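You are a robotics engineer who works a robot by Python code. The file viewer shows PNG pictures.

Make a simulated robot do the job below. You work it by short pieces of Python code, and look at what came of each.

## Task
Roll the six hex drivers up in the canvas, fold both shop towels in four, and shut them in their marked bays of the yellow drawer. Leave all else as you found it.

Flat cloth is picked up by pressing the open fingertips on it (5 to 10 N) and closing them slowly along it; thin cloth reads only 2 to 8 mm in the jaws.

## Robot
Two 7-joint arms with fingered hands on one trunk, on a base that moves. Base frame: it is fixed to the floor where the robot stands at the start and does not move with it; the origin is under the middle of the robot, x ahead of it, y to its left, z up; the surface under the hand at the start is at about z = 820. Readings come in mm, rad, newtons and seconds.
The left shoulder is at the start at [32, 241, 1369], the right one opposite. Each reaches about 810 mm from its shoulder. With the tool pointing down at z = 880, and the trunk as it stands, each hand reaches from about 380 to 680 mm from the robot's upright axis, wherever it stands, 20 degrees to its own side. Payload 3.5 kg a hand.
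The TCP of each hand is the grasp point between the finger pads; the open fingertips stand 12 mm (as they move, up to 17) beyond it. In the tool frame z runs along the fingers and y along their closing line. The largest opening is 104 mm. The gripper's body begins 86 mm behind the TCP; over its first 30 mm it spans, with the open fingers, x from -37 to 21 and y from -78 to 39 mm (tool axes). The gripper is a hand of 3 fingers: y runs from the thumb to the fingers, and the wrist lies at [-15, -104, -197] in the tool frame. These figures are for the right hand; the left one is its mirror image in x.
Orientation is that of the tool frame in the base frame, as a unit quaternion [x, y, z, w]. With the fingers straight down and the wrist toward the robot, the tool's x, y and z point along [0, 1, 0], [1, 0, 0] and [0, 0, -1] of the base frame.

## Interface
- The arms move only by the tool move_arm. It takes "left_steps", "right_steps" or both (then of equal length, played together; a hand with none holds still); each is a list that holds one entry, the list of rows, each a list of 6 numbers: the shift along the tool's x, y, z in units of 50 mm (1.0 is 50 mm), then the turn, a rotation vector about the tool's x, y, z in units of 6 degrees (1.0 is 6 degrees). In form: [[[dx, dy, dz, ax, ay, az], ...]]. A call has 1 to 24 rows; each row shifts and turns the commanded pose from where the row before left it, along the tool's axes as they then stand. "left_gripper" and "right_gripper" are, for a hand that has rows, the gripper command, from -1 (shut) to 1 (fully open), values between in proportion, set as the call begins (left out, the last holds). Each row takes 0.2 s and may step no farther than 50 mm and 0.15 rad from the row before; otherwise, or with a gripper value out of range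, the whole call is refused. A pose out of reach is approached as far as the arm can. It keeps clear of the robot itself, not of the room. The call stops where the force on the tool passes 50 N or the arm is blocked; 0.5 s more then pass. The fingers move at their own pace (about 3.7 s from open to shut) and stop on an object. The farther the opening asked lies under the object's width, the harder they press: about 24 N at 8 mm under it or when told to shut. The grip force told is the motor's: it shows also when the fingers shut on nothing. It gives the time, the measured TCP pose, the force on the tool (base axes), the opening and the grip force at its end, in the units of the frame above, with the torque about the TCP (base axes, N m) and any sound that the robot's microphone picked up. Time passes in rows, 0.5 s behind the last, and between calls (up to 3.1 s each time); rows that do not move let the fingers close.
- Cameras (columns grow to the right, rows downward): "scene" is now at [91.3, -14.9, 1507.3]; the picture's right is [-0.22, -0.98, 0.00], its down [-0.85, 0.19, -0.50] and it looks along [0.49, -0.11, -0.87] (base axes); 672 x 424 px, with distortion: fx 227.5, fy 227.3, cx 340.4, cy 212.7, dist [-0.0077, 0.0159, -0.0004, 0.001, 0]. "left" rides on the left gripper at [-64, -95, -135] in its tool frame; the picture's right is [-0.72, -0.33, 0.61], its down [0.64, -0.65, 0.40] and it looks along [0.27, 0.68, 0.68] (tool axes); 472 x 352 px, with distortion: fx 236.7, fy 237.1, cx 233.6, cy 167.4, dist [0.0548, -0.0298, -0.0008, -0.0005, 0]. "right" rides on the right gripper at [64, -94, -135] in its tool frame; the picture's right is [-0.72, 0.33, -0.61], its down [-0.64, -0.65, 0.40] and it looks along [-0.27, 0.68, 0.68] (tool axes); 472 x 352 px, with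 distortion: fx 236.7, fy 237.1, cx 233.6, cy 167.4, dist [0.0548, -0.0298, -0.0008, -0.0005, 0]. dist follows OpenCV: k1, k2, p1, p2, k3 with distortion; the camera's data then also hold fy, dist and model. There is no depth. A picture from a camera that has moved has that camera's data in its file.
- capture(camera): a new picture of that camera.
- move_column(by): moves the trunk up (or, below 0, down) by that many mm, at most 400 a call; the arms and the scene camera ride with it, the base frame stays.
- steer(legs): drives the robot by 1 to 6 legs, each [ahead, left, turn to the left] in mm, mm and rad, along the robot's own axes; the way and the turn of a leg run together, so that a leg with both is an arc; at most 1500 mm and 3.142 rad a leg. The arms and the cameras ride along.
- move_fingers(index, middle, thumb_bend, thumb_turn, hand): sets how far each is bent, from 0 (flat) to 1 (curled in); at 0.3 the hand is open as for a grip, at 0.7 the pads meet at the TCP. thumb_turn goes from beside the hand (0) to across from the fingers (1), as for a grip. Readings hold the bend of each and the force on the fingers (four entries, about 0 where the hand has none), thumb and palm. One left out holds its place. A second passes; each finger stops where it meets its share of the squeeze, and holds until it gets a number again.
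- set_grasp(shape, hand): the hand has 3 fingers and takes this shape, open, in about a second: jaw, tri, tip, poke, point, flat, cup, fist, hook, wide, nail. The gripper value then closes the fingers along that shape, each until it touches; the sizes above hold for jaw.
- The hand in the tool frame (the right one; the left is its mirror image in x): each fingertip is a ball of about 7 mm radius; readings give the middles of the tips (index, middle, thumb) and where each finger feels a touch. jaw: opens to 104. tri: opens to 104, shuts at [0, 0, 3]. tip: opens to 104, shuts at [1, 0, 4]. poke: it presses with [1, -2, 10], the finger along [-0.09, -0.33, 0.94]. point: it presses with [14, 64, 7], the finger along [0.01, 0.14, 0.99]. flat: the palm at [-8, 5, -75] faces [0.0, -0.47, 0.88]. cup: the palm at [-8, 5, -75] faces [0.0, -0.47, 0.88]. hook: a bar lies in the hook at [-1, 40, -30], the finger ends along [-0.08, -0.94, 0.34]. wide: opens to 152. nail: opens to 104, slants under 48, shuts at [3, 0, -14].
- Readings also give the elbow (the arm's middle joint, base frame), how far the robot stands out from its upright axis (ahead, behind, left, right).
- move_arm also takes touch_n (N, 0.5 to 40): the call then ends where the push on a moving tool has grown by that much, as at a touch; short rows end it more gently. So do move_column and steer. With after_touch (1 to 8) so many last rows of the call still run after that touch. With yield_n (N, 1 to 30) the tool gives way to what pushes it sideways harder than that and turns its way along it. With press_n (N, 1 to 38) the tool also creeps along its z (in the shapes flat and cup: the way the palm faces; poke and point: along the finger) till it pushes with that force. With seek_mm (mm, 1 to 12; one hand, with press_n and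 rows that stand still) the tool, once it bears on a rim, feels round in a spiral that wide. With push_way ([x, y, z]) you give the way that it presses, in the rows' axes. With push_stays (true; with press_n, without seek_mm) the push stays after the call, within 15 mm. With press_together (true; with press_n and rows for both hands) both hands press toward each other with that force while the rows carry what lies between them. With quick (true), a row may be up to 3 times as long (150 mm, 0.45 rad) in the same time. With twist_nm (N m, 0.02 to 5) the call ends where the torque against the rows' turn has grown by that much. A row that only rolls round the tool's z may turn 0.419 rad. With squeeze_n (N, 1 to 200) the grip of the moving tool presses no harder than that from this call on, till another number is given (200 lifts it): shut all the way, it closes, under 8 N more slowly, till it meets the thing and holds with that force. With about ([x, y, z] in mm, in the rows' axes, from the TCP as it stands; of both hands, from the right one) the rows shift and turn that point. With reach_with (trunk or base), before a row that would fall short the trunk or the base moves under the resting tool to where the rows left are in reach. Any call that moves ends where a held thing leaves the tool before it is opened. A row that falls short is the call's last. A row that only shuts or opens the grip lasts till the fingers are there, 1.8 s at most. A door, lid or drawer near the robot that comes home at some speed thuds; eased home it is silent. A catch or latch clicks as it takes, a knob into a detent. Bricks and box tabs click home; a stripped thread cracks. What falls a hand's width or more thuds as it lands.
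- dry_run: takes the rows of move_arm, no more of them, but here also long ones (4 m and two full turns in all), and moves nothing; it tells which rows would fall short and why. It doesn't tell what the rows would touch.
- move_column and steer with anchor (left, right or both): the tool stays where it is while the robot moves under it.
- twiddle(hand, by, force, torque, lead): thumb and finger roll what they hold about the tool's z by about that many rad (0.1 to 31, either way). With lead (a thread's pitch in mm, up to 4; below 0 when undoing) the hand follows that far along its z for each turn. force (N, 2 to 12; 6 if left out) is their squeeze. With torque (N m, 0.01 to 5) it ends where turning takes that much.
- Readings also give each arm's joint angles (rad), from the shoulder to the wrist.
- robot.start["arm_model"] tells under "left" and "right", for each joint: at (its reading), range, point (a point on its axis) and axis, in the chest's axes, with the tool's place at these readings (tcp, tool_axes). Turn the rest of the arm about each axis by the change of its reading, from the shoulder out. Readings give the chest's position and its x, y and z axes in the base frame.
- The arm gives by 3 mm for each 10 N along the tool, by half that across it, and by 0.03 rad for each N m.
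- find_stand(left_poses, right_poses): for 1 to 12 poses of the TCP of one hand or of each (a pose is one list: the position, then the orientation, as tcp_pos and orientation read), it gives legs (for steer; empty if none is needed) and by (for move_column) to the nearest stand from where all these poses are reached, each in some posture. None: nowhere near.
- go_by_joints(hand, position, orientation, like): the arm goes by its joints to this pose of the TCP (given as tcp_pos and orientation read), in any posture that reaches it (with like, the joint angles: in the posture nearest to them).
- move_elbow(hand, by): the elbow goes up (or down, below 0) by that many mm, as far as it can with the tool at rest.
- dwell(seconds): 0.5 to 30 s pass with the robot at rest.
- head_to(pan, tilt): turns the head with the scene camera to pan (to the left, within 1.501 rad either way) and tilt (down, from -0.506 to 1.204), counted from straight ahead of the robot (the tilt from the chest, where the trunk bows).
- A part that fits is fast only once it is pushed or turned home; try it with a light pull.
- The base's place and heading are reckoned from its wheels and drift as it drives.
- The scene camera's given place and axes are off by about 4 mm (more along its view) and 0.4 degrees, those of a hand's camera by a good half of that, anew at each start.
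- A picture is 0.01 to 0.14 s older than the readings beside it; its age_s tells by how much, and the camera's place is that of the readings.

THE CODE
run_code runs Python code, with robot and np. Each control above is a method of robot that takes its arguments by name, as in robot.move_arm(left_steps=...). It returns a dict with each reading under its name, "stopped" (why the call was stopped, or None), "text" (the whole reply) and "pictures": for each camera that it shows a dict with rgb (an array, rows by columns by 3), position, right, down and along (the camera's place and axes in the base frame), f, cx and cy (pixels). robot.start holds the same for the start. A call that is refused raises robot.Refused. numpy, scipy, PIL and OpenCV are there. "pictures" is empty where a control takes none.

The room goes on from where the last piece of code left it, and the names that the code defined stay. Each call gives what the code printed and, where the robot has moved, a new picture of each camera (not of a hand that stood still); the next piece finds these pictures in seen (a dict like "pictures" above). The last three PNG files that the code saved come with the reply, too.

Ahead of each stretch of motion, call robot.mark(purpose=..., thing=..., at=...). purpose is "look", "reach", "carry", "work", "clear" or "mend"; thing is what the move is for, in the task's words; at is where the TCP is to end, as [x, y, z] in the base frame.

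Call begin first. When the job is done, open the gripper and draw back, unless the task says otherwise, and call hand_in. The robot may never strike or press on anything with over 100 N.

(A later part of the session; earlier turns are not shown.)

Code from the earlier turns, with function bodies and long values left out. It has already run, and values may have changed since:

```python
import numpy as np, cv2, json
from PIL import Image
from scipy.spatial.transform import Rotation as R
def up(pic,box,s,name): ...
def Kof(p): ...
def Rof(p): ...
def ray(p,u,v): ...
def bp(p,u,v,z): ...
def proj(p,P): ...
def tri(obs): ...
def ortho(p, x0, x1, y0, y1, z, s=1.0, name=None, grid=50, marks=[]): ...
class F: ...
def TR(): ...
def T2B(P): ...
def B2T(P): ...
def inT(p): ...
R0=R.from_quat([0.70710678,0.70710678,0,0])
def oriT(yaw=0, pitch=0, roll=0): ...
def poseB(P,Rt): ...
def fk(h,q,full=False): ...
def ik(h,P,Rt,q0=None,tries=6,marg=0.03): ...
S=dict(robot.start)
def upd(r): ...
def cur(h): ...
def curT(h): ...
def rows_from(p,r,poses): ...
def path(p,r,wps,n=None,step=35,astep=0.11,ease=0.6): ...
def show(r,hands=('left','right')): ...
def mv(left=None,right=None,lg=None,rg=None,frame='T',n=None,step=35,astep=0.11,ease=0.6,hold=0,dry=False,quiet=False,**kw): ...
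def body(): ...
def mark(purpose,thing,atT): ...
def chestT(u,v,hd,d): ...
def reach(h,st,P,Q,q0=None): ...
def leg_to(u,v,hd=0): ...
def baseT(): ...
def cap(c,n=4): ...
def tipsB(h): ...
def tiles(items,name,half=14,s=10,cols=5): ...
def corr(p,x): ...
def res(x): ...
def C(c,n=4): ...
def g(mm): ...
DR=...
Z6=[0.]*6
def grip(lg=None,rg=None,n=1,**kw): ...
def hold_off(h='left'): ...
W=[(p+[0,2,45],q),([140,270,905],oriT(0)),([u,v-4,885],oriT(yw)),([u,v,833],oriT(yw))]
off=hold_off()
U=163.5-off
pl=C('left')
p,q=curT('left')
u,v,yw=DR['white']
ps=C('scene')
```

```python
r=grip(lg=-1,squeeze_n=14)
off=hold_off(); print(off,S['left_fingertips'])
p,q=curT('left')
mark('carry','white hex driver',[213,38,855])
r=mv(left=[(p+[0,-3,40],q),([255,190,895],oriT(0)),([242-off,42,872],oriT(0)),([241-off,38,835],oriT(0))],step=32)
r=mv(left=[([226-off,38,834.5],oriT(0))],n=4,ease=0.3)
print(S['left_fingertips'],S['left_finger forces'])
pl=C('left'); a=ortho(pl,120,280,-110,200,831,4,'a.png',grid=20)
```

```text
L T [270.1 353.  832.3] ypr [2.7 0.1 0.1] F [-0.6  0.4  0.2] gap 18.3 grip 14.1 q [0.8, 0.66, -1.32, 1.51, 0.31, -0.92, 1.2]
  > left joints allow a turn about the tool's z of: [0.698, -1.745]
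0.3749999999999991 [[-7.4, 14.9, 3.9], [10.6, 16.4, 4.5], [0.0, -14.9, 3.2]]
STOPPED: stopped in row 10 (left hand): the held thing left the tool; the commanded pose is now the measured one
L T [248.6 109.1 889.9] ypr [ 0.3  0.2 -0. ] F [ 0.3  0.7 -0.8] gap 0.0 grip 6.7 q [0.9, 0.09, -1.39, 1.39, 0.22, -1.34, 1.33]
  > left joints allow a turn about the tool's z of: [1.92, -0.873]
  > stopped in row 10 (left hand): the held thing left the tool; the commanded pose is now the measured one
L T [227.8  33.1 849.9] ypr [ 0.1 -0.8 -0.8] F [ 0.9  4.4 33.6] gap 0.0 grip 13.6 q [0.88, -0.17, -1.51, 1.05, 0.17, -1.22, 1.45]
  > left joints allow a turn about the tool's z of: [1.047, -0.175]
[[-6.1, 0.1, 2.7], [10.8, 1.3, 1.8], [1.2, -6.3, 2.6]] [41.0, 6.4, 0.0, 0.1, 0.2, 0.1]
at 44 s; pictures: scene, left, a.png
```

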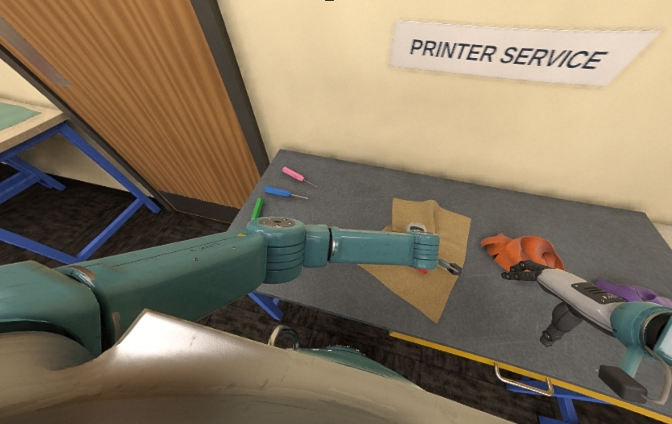

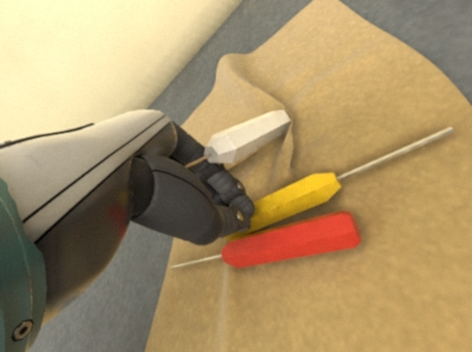

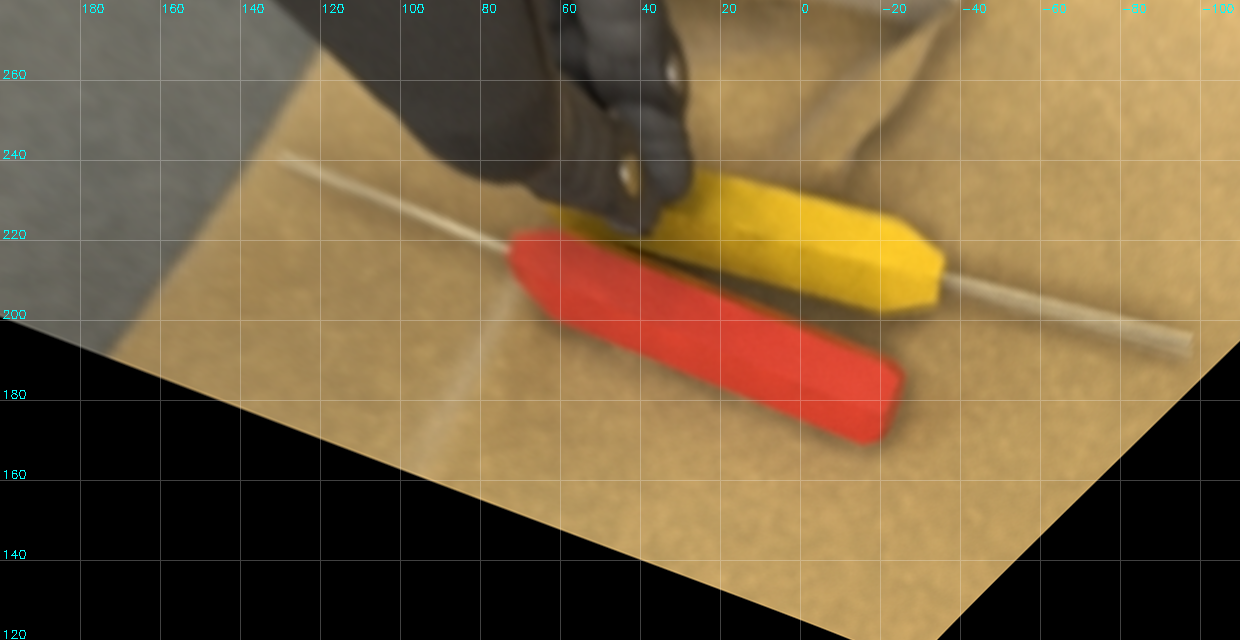

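```python
class Halt(Exception): pass
_mv=mv
def mv(*a,**k):
    r=_mv(*a,**k)
    if r.get('stopped') and not k.get('dry') and not(('touch_n' in k) and 'left the tool' not in r['stopped']): raise Halt(r['stopped'])
    return r
print(r['text'])
p,q=curT('left')
mark('mend','white hex driver',[215,200,950])
r=mv(left=[(p+[0,0,50],oriT(0)),([215,200,950],oriT(-25))],step=28)
ps=C('scene'); pl=C('left')
a=ortho(ps,-30,520,-200,400,822,1.8,'a.png'); a=ortho(pl,-30,520,-200,400,822,1.8,'b.png')
```

```text
time: 43.2
left_tcp_pos: [771.0, -164.3, 849.9]
left_orientation: [0.841, 0.542, -0.002, 0.01]
left_contact_force: [0.9, 4.4, 33.6]
left_ft_torque: [-0.31, 0.04, -0.04]
left_finger_gap: 0.0
left_finger_force: 13.6
left_shape: jaw
left_bend: [0.72, 0.72, 0.7, 1.0]
left_finger forces: [41.0, 6.4, 0.0, 0.1, 0.2, 0.1]
left_fingertips: [[-6.1, 0.1, 2.7], [10.8, 1.3, 1.8], [1.2, -6.3, 2.6]]
left_touch: [[-8.1, -1.7, 7.4], [7.4, -0.8, 7.6], -]
left_joint angles: [0.881, -0.173, -1.511, 1.047, 0.168, -1.215, 1.452]
left_elbow: [692.0, 165.0, 1118.0]
right_tcp_pos: [556.0, -277.7, 1000.2]
right_orientation: [0.728, 0.685, 0.002, 0.001]
right_contact_force: [0.0, -0.9, -0.4]
right_ft_torque: [0.13, -0.03, 0.03]
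right_finger_gap: 103.7
right_finger_force: 0.0
right_shape: jaw
right_bend: [0.3, 0.3, 0.3, 0.97]
right_finger forces: [0.0, 0.0, 0.1, 0.1, 0.0, 0.0]
right_fingertips: [[5.9, 58.1, 3.5], [-11.3, 59.9, 3.9], [0.0, -58.4, 1.3]]
right_joint angles: [0.321, 1.651, -0.881, 2.494, 0.515, -0.688, 1.002]
right_elbow: [228.0, -400.0, 1322.0]
left joints allow a turn about the tool's z of: [1.047, -0.175]
trunk travel left (down, up): [-411.0, 344.0]
robot x, y, heading: [391.9, 122.7, -0.413]
stands out: [510.0, 240.0, 300.0, 610.0]
chest position: [409.9, 113.9, 1316.5]
chest axes: [[0.9151, -0.3996, -0.0545], [0.4001, 0.9165, -0.0005], [0.0501, -0.0213, 0.9985]]
head pan, tilt: [0.25, 0.948]
L T [214.2 202.9 937.1] ypr [-25.    1.1   0.4] F [-0.8  0.5 -0.3] gap 0.0 grip 2.9 q [1.05, 0.56, -1.48, 1.87, 0.52, -1.12, 0.99]
  > left joints allow a turn about the tool's z of: [2.618, -2.443]
at 46 s; pictures: scene, left, a.png, b.png
```

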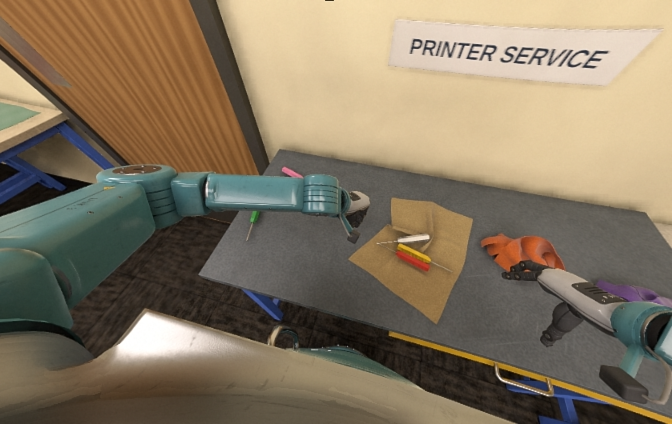

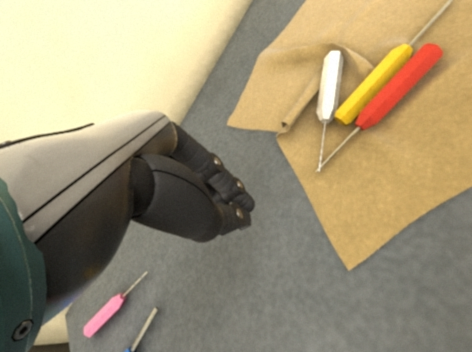

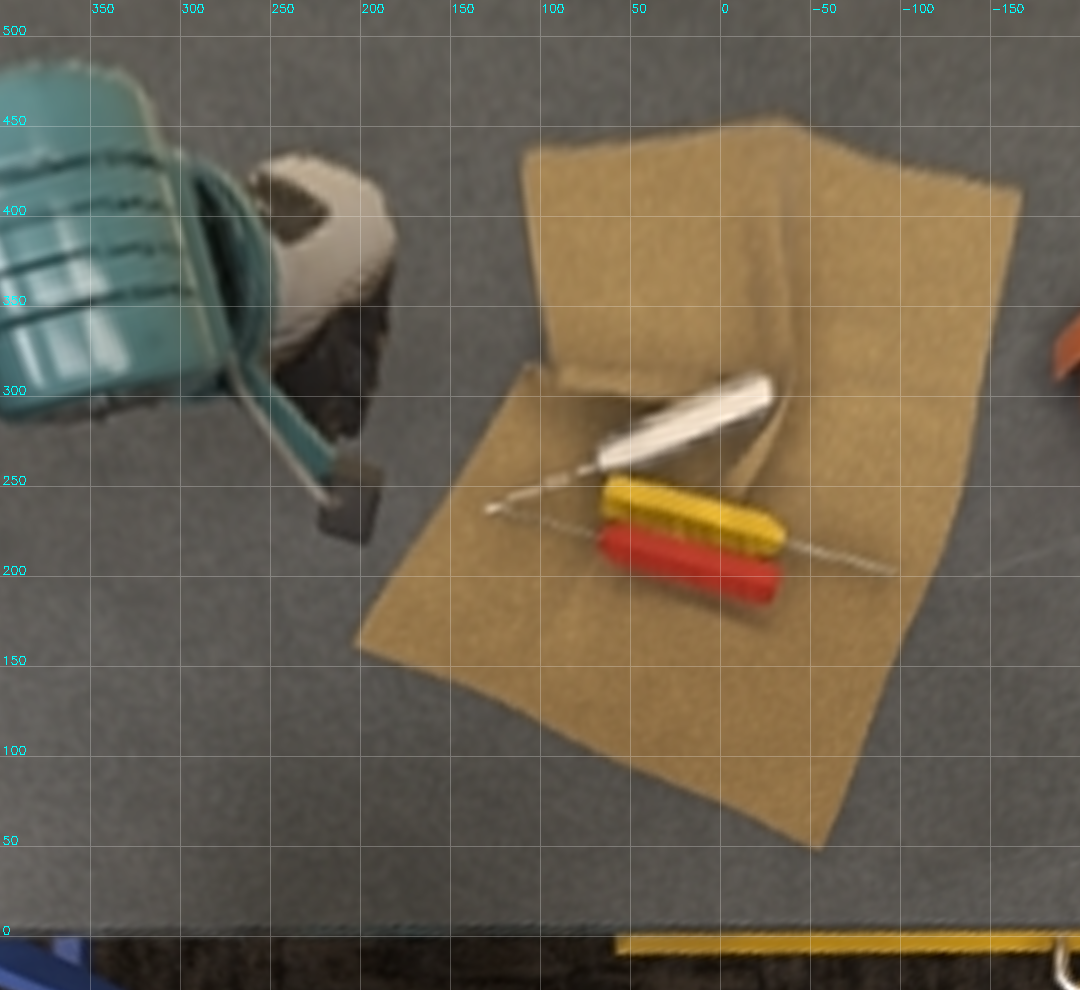

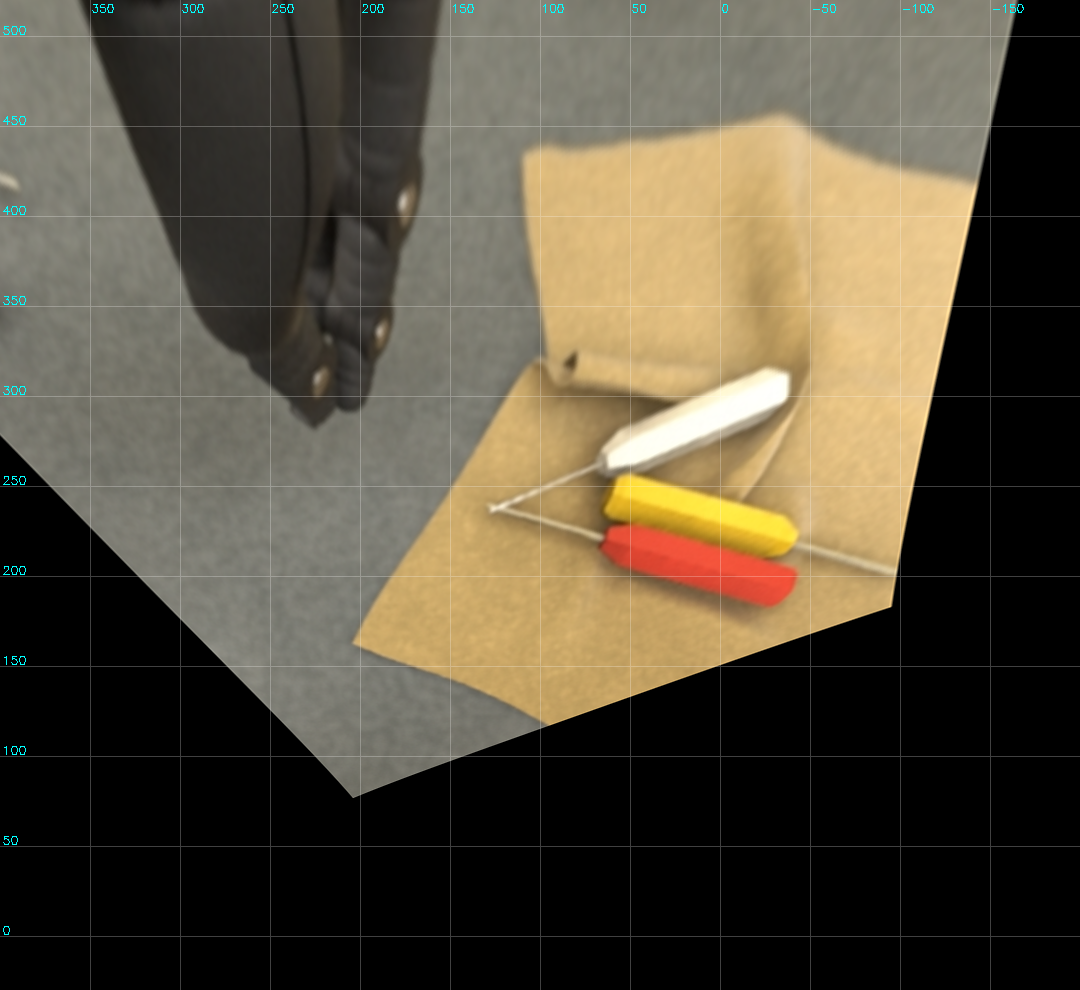

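```python
print(baseT())
for d in (52,120,160,200,240):
    st=(-236,137,0.8,d)
    print(d,'L',[round(reach('left',st,P,Q)[0]) for P,Q in [([403,81,831],oriT(-25,-10)),([403,81,831],oriT(-25,0)),([407,196,831],oriT(-25,0)),([446,496,831],oriT(-21,0)),([446,496,831],oriT(-21,-15)),([252,548,831],oriT(-76.6,0))]],
      'R',[round(reach('right',st,P,Q)[0]) for P,Q in [([77,-46,831],oriT(45)),([77,-46,831],oriT(68)),([77,-46,900],oriT(68)),([200,-200,950],oriT(45)),([150,-330,1000],oriT(30))]])
```

```text
(array([-236.3,  137. ]), np.float64(0.8368430610970015))
52 L [32, 46, 19, 51, 40, 8] R [0, 0, 0, 0, 0]
120 L [0, 14, 0, 20, 5, 0] R [0, 0, 0, 0, 0]
160 L [0, 0, 0, 6, 0, 0] R [0, 0, 0, 0, 0]
200 L [0, 0, 0, 0, 0, 0] R [18, 0, 13, 0, 0]
240 L [0, 0, 0, 0, 0, 0] R [37, 10, 22, 0, 0]
at 46 s; pictures: none, as the robot has not moved
```

```python
def cur(h,comp=True):
    p=np.array(S[h+'_tcp_pos'],float); r=R.from_quat(S[h+'_orientation']); Fv=np.array(S[h+'_contact_force'],float)
    if comp and np.linalg.norm(Fv)>2.5:
        p=p-r.apply(r.inv().apply(Fv)*[0.15,0.15,0.33])
    return p,r
def curT(h):
    p,r=cur(h,False); return B2T(p),TR().inv()*r
def tipsT(h):
    p,r=curT(h); return p+r.apply(np.array(S[h+'_fingertips']))
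mark('mend','canvas',[77,-46,832])
r=mv(left=[([320,130,915],oriT(-25))],right=[([80,-50,1000],oriT(48))],lg=g(4),rg=g(4))
r=upd(robot.move_column(by=-118,anchor='left')); show(r); body()
r=mv(left=[([395,85,875],oriT(-25,-5)),([403,81,846],oriT(-25,-5))],right=[([77,-46,846],oriT(48))])
r=mv(right=[([77,-46,822],oriT(48))],n=8,ease=0,touch_n=3)
print(tipsT('right'),S['right_finger forces'],S.get('right_touch'))
```

```text
L T [320.6 130.2 915.6] ypr [-25.    0.2   0.1] F [ 0.   1.7 -0.7] gap 6.1 grip 0.1 q [1.13, 0.18, -1.47, 1.19, 0.67, -0.89, 0.77]
R T [  79.7  -49.7 1000.1] ypr [48.   0.1 -0.2] F [ 0.1 -0.3  0.2] gap 64.7 grip 0.0 q [0.48, 1.22, -0.87, 2.48, 0.83, -0.97, 0.37]
  > left joints allow a turn about the tool's z of: [1.047, -1.222]
  > right joints allow a turn about the tool's z of: [0.0, -4.014]
L T [320.2 130.8 916. ] ypr [-25.    0.1   0.1] F [ 0.3  0.4 -0.2] gap 6.3 grip 0.1 q [1.35, 0.28, -1.38, 1.56, 0.76, -1.2, 0.85]
R T [ 81.7 -49.8 869.3] ypr [47.9  2.   1.8] F [ 0.  -0.4  0.3] gap 5.0 grip 0.0 q [0.42, 1.22, -0.79, 2.51, 0.8, -0.98, 0.37]
base [391.8, 122.7, -0.413] out [610.0, 240.0, 360.0, 580.0] chest [436.7, 101.5, 1199.1] [[0.9083, -0.3966, -0.1328], [0.4002, 0.9164, 0.0], [0.1217, -0.0531, 0.9911]] trunk [-293.0, 462.0] head [0.25, 0.948]
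L T [402.5  80.4 845.7] ypr [-25.   -4.8   0.1] F [-0.2  0.3  0. ] gap 6.3 grip 0.1 q [1.28, -0.04, -1.38, 0.88, 0.71, -0.82, 0.64]
R T [ 76.9 -45.7 845.1] ypr [48.2 -0.2  0.4] F [-0.2  0.2  0.1] gap 4.8 grip 0.0 q [0.32, 1.21, -0.82, 2.49, 0.64, -0.9, 0.39]
  > left joints allow a turn about the tool's z of: [0.349, -0.873]
  > right joints allow a turn about the tool's z of: [0.0, -4.538]
STOPPED: stopped in row 6 (right hand): the force on the tool changed by as much as was asked; the commanded pose now lies on the row's line, as far along as the tool got
R T [ 76.8 -45.8 832.4] ypr [48.2  0.1 -0.1] F [-0.2 -0.3  0.3] gap 5.0 grip 0.0 q [0.3, 1.19, -0.84, 2.46, 0.6, -0.89, 0.38]
  > right joints allow a turn about the tool's z of: [0.175, -4.538]
  > stopped in row 6 (right hand): the force on the tool changed by as much as was asked; the commanded pose now lies on the row's line, as far along as the tool got
[[ 77.9 -35.  829. ]
 [ 91.5 -46.5 828.2]
 [ 70.  -54.4 829.1]] [0.0, 0.0, 0.0, 0.1, 0.0, 0.0] None
at 53 s; pictures: scene, right, left
```

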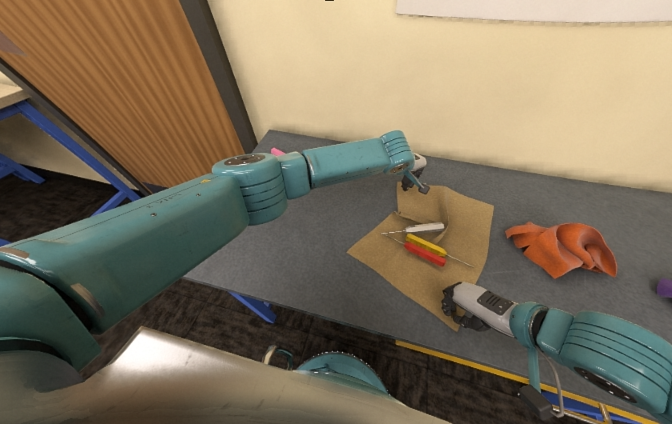

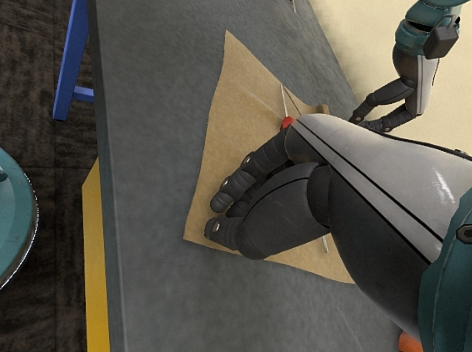

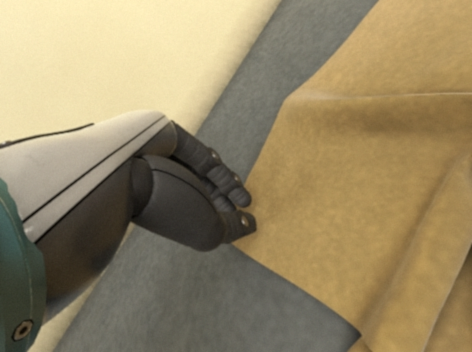

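```python
def mv(left=None,right=None,lg=None,rg=None,n=None,step=35,astep=0.11,ease=0.6,pre=0,hold=0,dry=False,quiet=False,**kw):
    W={}
    for h,w in(('left',left),('right',right)):
        if w is None: continue
        W[h]=[(T2B(a),None if b is None else TR()*b) for a,b in w]
    if n is None: n=max(len(path(*cur(h),W[h],None,step,astep,ease)) for h in W if W[h])
    rows={h:[Z6]*pre+(rows_from(*cur(h),path(*cur(h),W[h],n,step,astep,ease)) if W[h] else [Z6]*n)+[Z6]*hold for h in W}
    N=n+hold+pre
    for h in rows:
        a=np.array(rows[h]); assert np.linalg.norm(a[:,:3],axis=1).max()<=1.0 and np.linalg.norm(a[:,3:],axis=1).max()<=1.43,(h,np.linalg.norm(a[:,:3],axis=1).max(),np.linalg.norm(a[:,3:],axis=1).max())
    for i in range(0,N,24):
        args={h+'_steps':[rows[h][i:i+24]] for h in rows}
        if dry:
            r=robot.dry_run(**args); print(N,'rows',r['text']); return r
        if i==0:
            if lg is not None: args['left_gripper']=float(lg)
            if rg is not None: args['right_gripper']=float(rg)
        r=upd(robot.move_arm(**args,**kw))
        if r['stopped']: break
    short=('out of reach' in r['text']) or ('short' in r['text'])
    if not quiet or r['stopped'] or short: show(r,list(W))
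    if r['stopped'] and not('touch_n' in kw and 'as was asked' in r['stopped']): raise Halt(r['stopped'])
    if short: raise Halt('short')
    return r
def show(r,hands=('left','right')):
    for h in hands:
        p,q=curT(h); e=(q*R0.inv()).as_euler('ZYX',degrees=True)
        print(h[0].upper(),p,'ypr',e,'F',TR().inv().apply(S[h+'_contact_force']),'gap',S[h+'_finger_gap'],'grip',S[h+'_finger_force'],'q',np.round(S[h+'_joint angles'],2).tolist())
    known=('time','left_','right_','trunk travel','robot x','stands out','chest','head pan','at ','left joints allow','right joints allow')
    for l in r['text'].split('\n'):
        if not l.startswith(known): print('  >',l)
pL,qL=curT('left'); pR,qR=curT('right')
mark('mend','canvas',[407,196,832])
r=mv(left=[([410,140,pL[2]],oriT(-28,-5)),([407,196,pL[2]],oriT(-30,-5))],right=[(pR,oriT(68))],n=14,pre=7,press_n=4)
ps=C('scene'); a=ortho(ps,-30,520,-200,400,822,1.8,'a.png')
```

```text
L [409.  194.4 831.9] ypr [-30.1  -5.3  -0.3] F [-0.8 -2.2  5.4] gap 2.9 grip 1.4 q [1.23, 0.29, -1.33, 1.09, 0.88, -0.74, 0.35]
R [ 76.9 -45.2 832.4] ypr [67.8 -0.1 -0.2] F [0.6 0.2 4.9] gap 4.2 grip 0.1 q [0.47, 1.21, -0.93, 2.36, 1.02, -0.8, -0.16]
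at 58 s; pictures: scene, right, left, a.png
```

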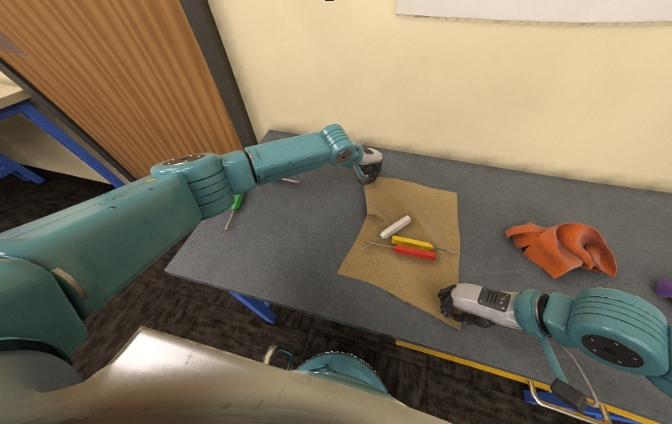

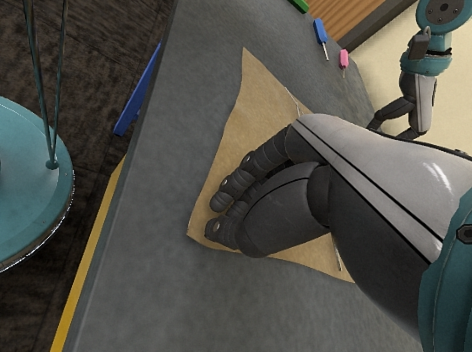

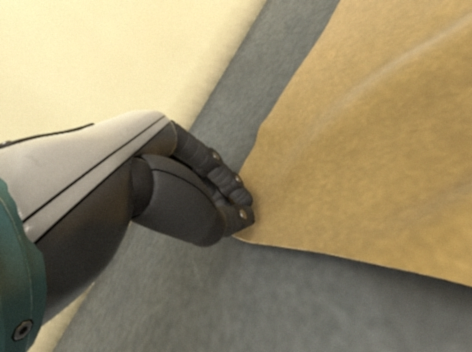

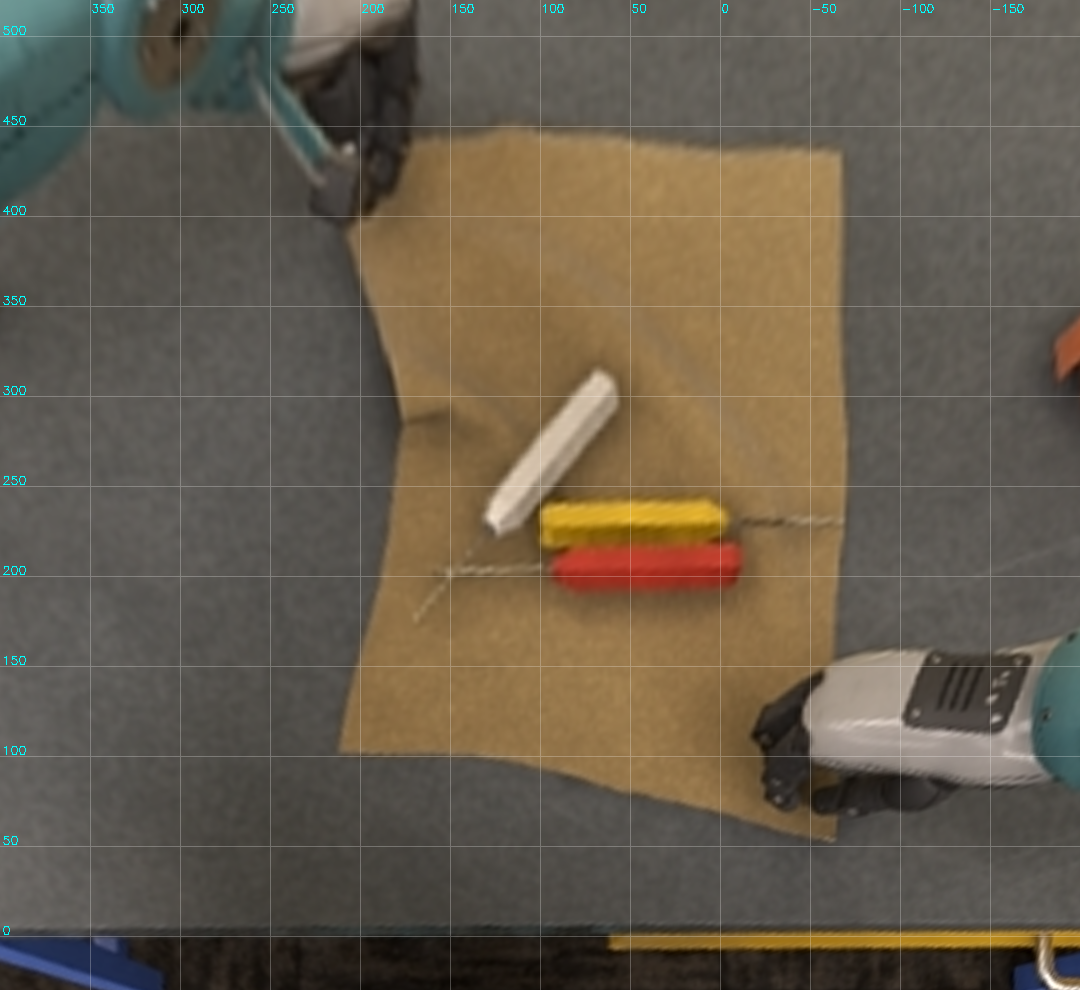

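```python
pR,qR=curT('right')
mark('mend','canvas',[76,195,832])
r=mv(right=[(pR+[2,4,22],qR),([105,90,868],oriT(62)),([123,182,858],oriT(58)),([123,185,838],oriT(58))],step=30)
pR,qR=curT('right')
r=mv(right=[([76,195,pR[2]],oriT(66))],n=8,pre=4,press_n=4)
show(r,['left'])
ps=C('scene'); a=ortho(ps,-30,520,-200,400,822,1.8,'a.png')
```

```text
R [122.5 184.4 838. ] ypr [58.   0.2  0.1] F [-0.6 -0.6 -0.1] gap 3.6 grip 0.1 q [0.7, 0.31, -1.13, 2.05, 0.49, -1.34, 0.33]
R [ 78.2 195.4 831.3] ypr [65.9 -0.6 -0.1] F [ 3.9 -0.9  4.2] gap 4.0 grip 2.1 q [0.66, 0.32, -1.21, 2.12, 0.48, -1.32, 0.28]
L [408.9 194.2 831.9] ypr [-30.   -5.3  -0.3] F [-0.9 -1.6  5.3] gap 3.8 grip 0.5 q [1.22, 0.29, -1.33, 1.1, 0.88, -0.74, 0.36]
at 63 s; pictures: scene, right, a.png
```

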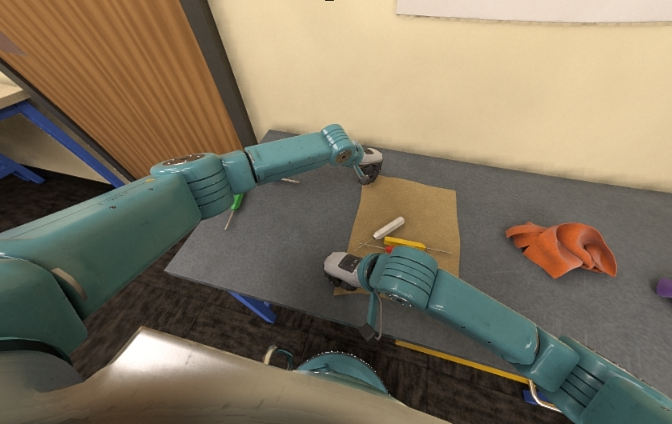

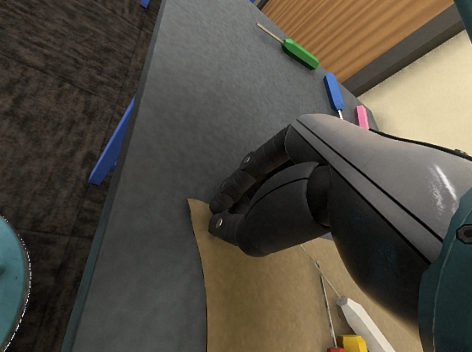

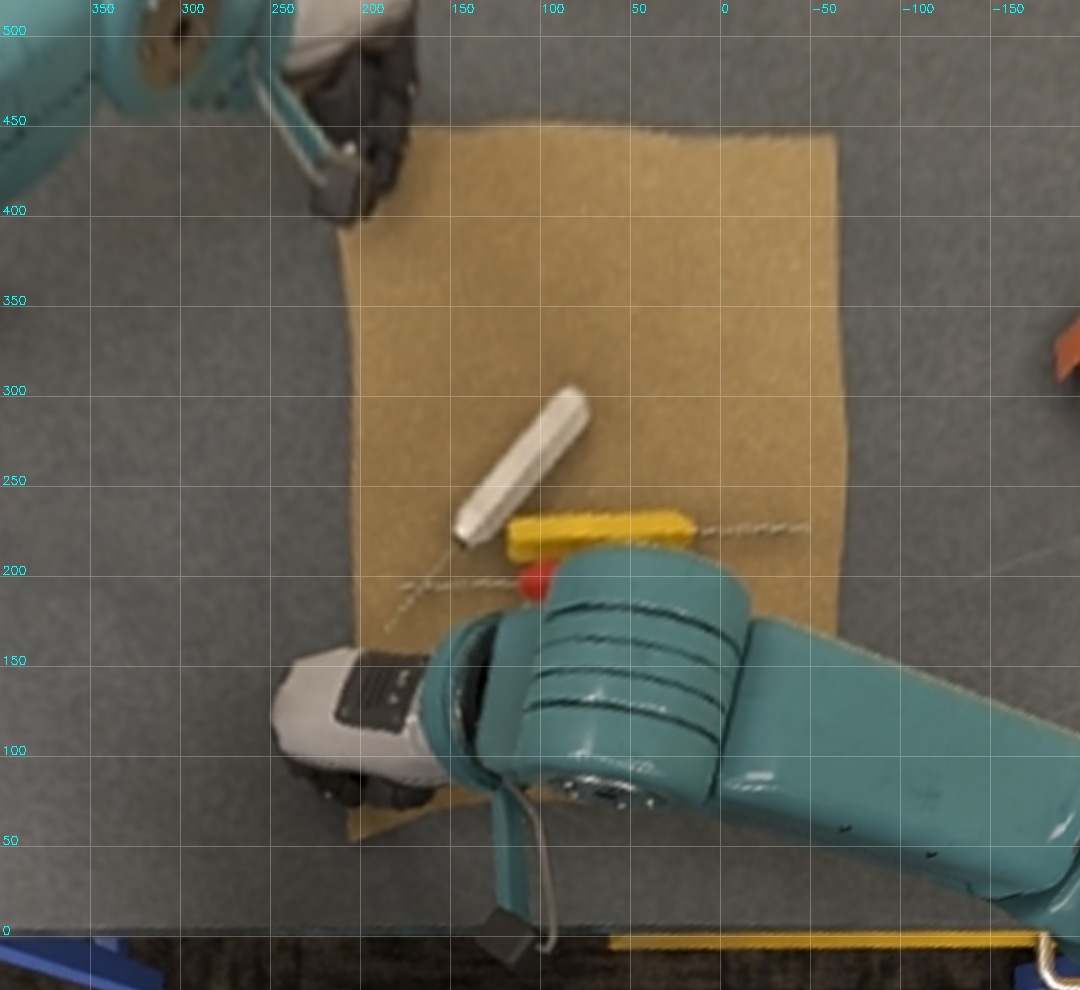

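```python
pL,qL=curT('left'); pR,qR=curT('right')
mark('reach','white hex driver',[258,108,880])
r=mv(left=[(pL+[0,0,30],qL),([340,380,905],oriT(-52)),([252,548,885],oriT(-76.6))],right=[(pR+[0,0,30],qR),([170,140,900],oriT(58)),([255,105,890],oriT(52))],step=32)
ps=C('scene'); pr=C('right'); a=ortho(ps,-30,520,-200,400,831,1.8,'a.png'); a=ortho(pr,40,360,-110,260,831,3,'b.png',grid=20)
pl=C('left'); a=ortho(pl,100,520,300,640,831,2.4,'c.png',grid=20)
```

```text
L [251.1 548.3 885.9] ypr [-76.6   0.1  -0. ] F [-0.1  0.4 -0.5] gap 3.6 grip 0.2 q [1.1, 1.1, -1.04, 1.22, 1.97, -1.32, -1.41]
R [254.5 105.7 888.4] ypr [52.2  0.5  0.4] F [-0.1  0.2 -0.1] gap 2.7 grip 0.0 q [0.89, 0.41, -0.88, 1.82, 0.81, -1.31, 0.11]
at 67 s; pictures: scene, right, left, a.png, b.png, c.png
```

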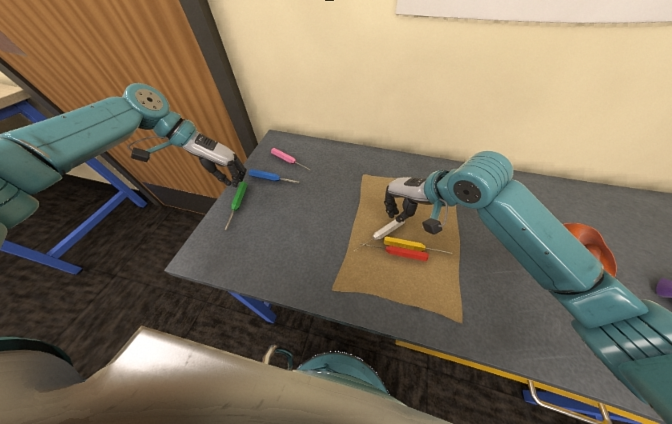

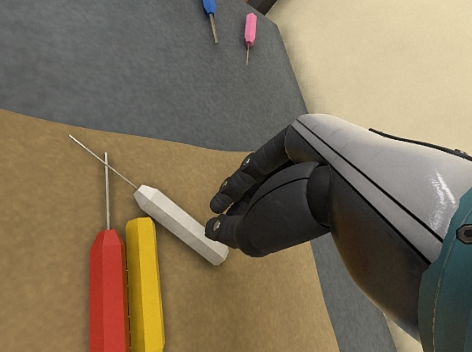

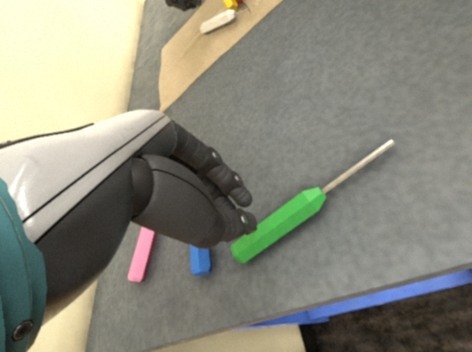

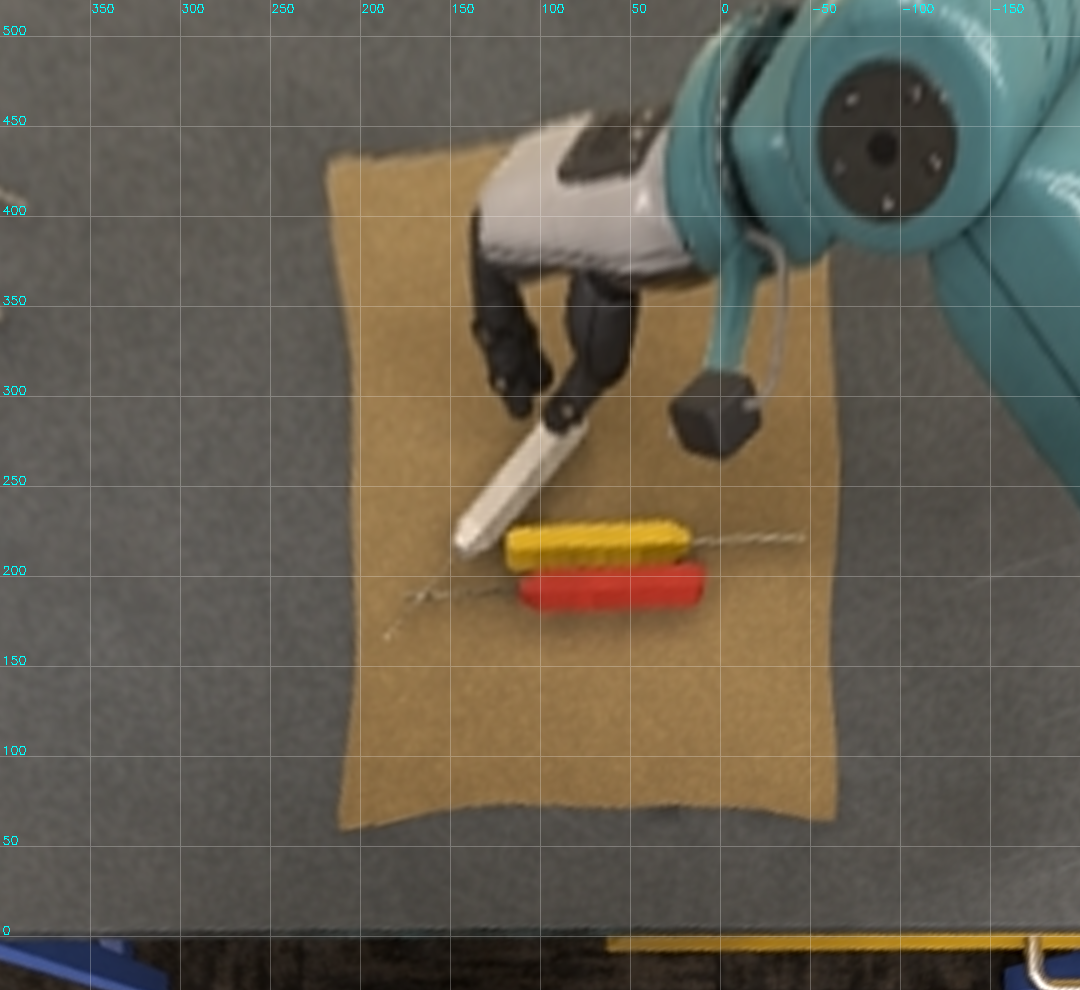

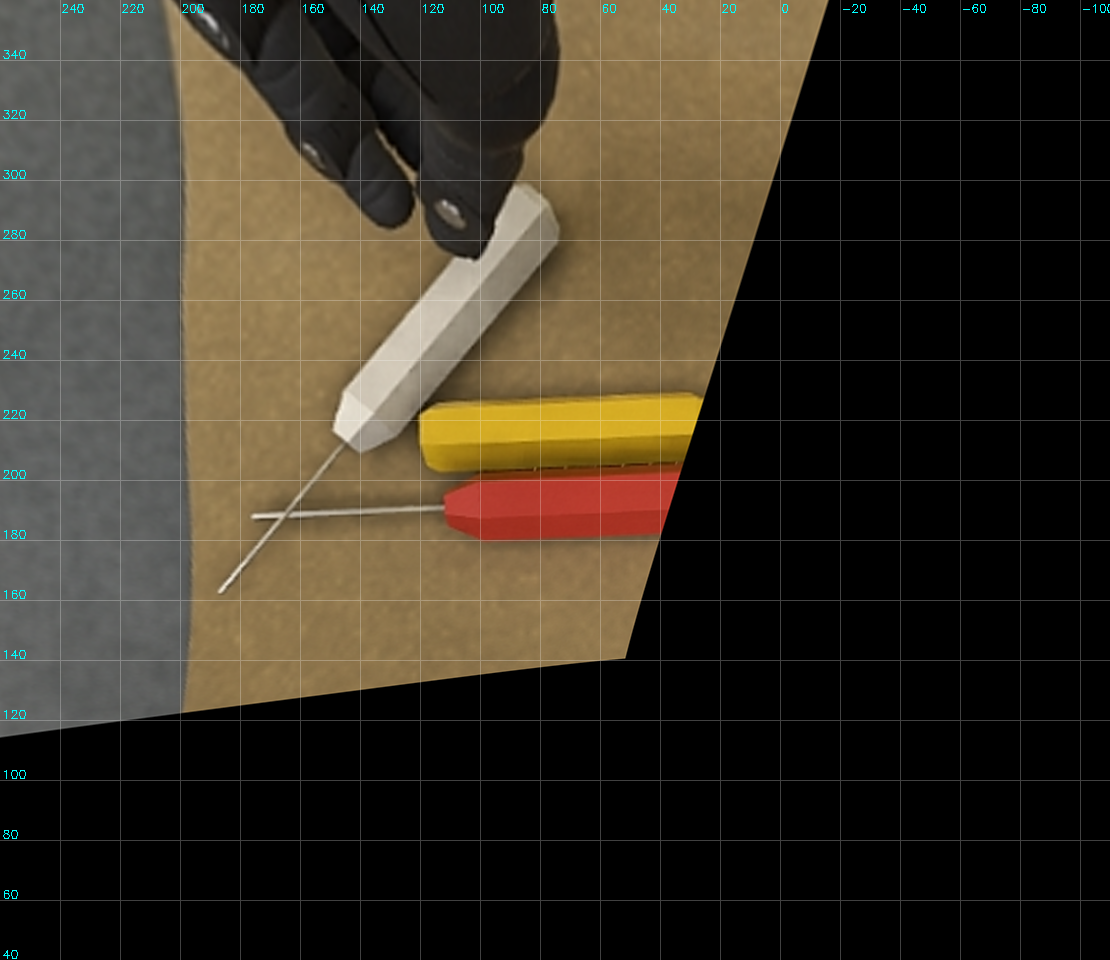

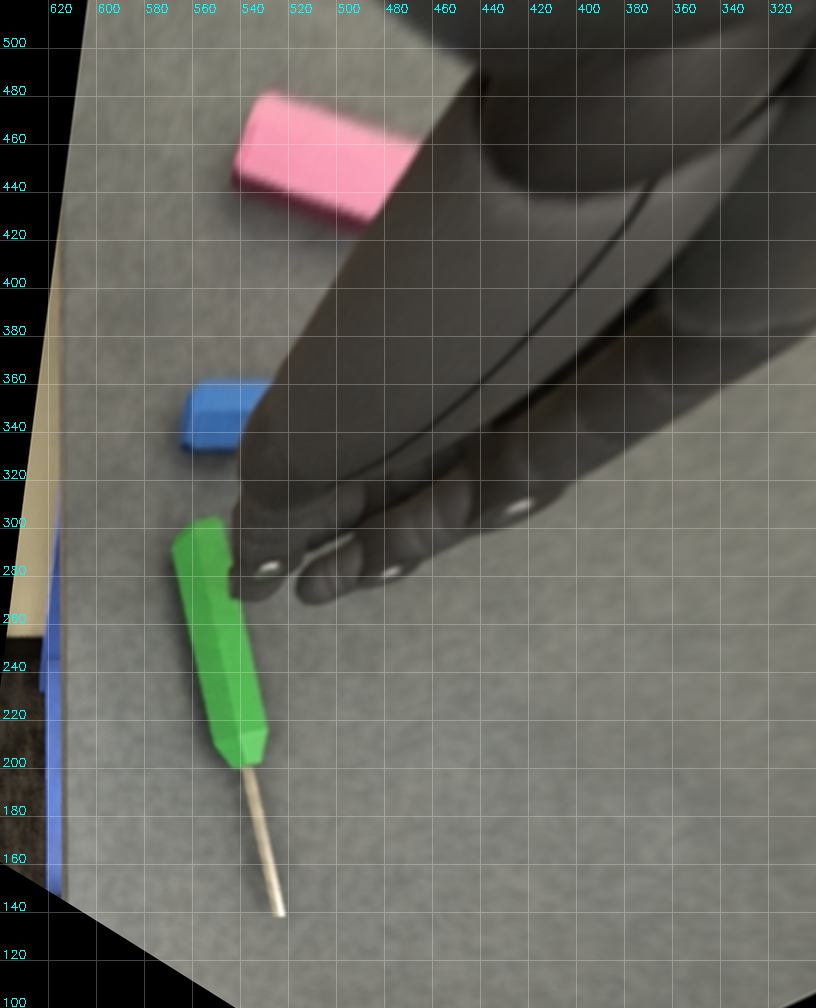

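```python
mark('reach','white and green hex drivers',[265,99.5,834])
r=mv(left=[([250,548.5,860],oriT(-77)),([250,548.5,830.5],oriT(-77))],right=[([265,99.5,862],oriT(49.4)),([265,99.5,833.5],oriT(49.4))],lg=g(44),rg=g(38),n=8)
print(tipsT('left'),tipsT('right'),S['left_finger forces'],S['right_finger forces'])
```

```text
L [250.3 548.6 832.1] ypr [-77.    0.2  -0. ] F [-1.1  1.2  3.3] gap 42.4 grip 0.1 q [1.02, 1.03, -1.04, 1.1, 1.96, -1.26, -1.52]
R [265.   98.3 833.7] ypr [49.2 -0.1 -0.1] F [ 0.2  0.1 -0.1] gap 36.5 grip 0.2 q [0.8, 0.41, -0.91, 1.72, 0.73, -1.17, 0.08]
[[251.  518.6 827.6]
 [267.4 522.8 828.4]
 [243.9 577.9 829.2]] [[277.3 122.6 830.5]
 [290.3 111.  829.4]
 [249.1  77.4 831.4]] [0.0, 1.1, 0.0, 0.0, 1.9, 0.0] [0.1, 0.0, 0.1, 0.0, 0.0, 0.0]
at 69 s; pictures: scene, right, left
```

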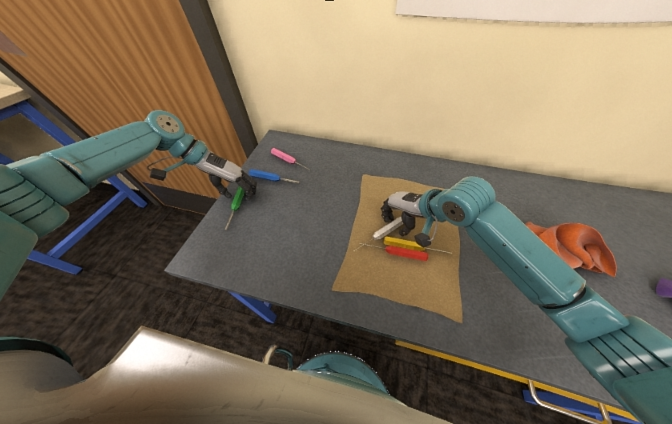

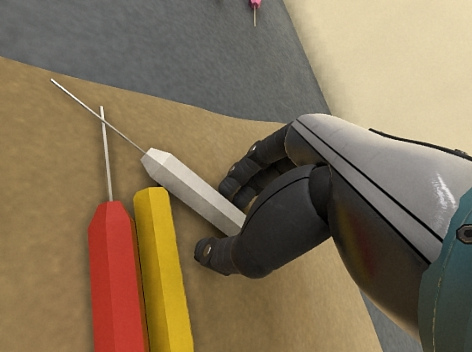

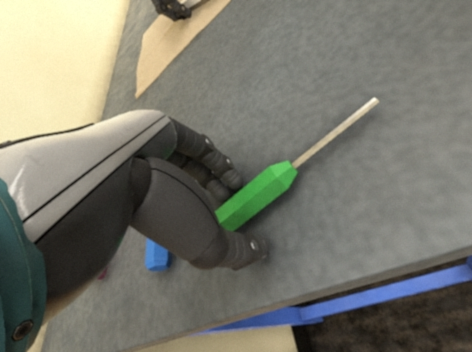

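```python
pR,qR=curT('right')
r=mv(left=[],right=[(pR+[0,0,-1],qR)],lg=-1,rg=-1,n=1,hold=6,squeeze_n=9)
for h in('left','right'): print(S[h+'_fingertips'],S[h+'_finger forces'],S.get(h+'_touch'))
pr=C('right'); pl=C('left')
Image.fromarray(np.hstack([cv2.resize(pl['rgb'][120:290,170:340],None,fx=4,fy=4,interpolation=cv2.INTER_CUBIC),cv2.resize(pr['rgb'][120:290,130:300],None,fx=4,fy=4,interpolation=cv2.INTER_CUBIC)])).save('a.png')
```

```text
L [250.1 548.6 832.2] ypr [-77.    0.1  -0. ] F [-1.3 -0.4  4.2] gap 17.6 grip 9.4 q [1.02, 1.03, -1.04, 1.1, 1.96, -1.27, -1.52]
R [264.7  98.4 832.7] ypr [49.2 -0.1 -0.1] F [ 0.4 -0.  -0.1] gap 17.8 grip 8.5 q [0.8, 0.41, -0.91, 1.72, 0.72, -1.17, 0.08]
[[-5.1, 15.0, 4.1], [11.7, 14.0, 4.6], [0.7, -18.9, 3.1]] [4.2, 5.6, 0.0, 0.0, 9.5, 0.1] [[-5.1, 11.7, 2.5], [7.9, 9.2, 6.0], [1.6, -15.3, 3.4]]
[[6.4, 14.0, 3.5], [-11.4, 16.3, 3.7], [0.2, -15.7, 2.7]] [6.3, 2.0, 0.0, 0.1, 7.7, 0.0] [[6.2, 10.4, 1.7], [-10.8, 11.5, 1.3], [0.6, -11.4, 0.2]]
at 71 s; pictures: scene, right, left, a.png
```

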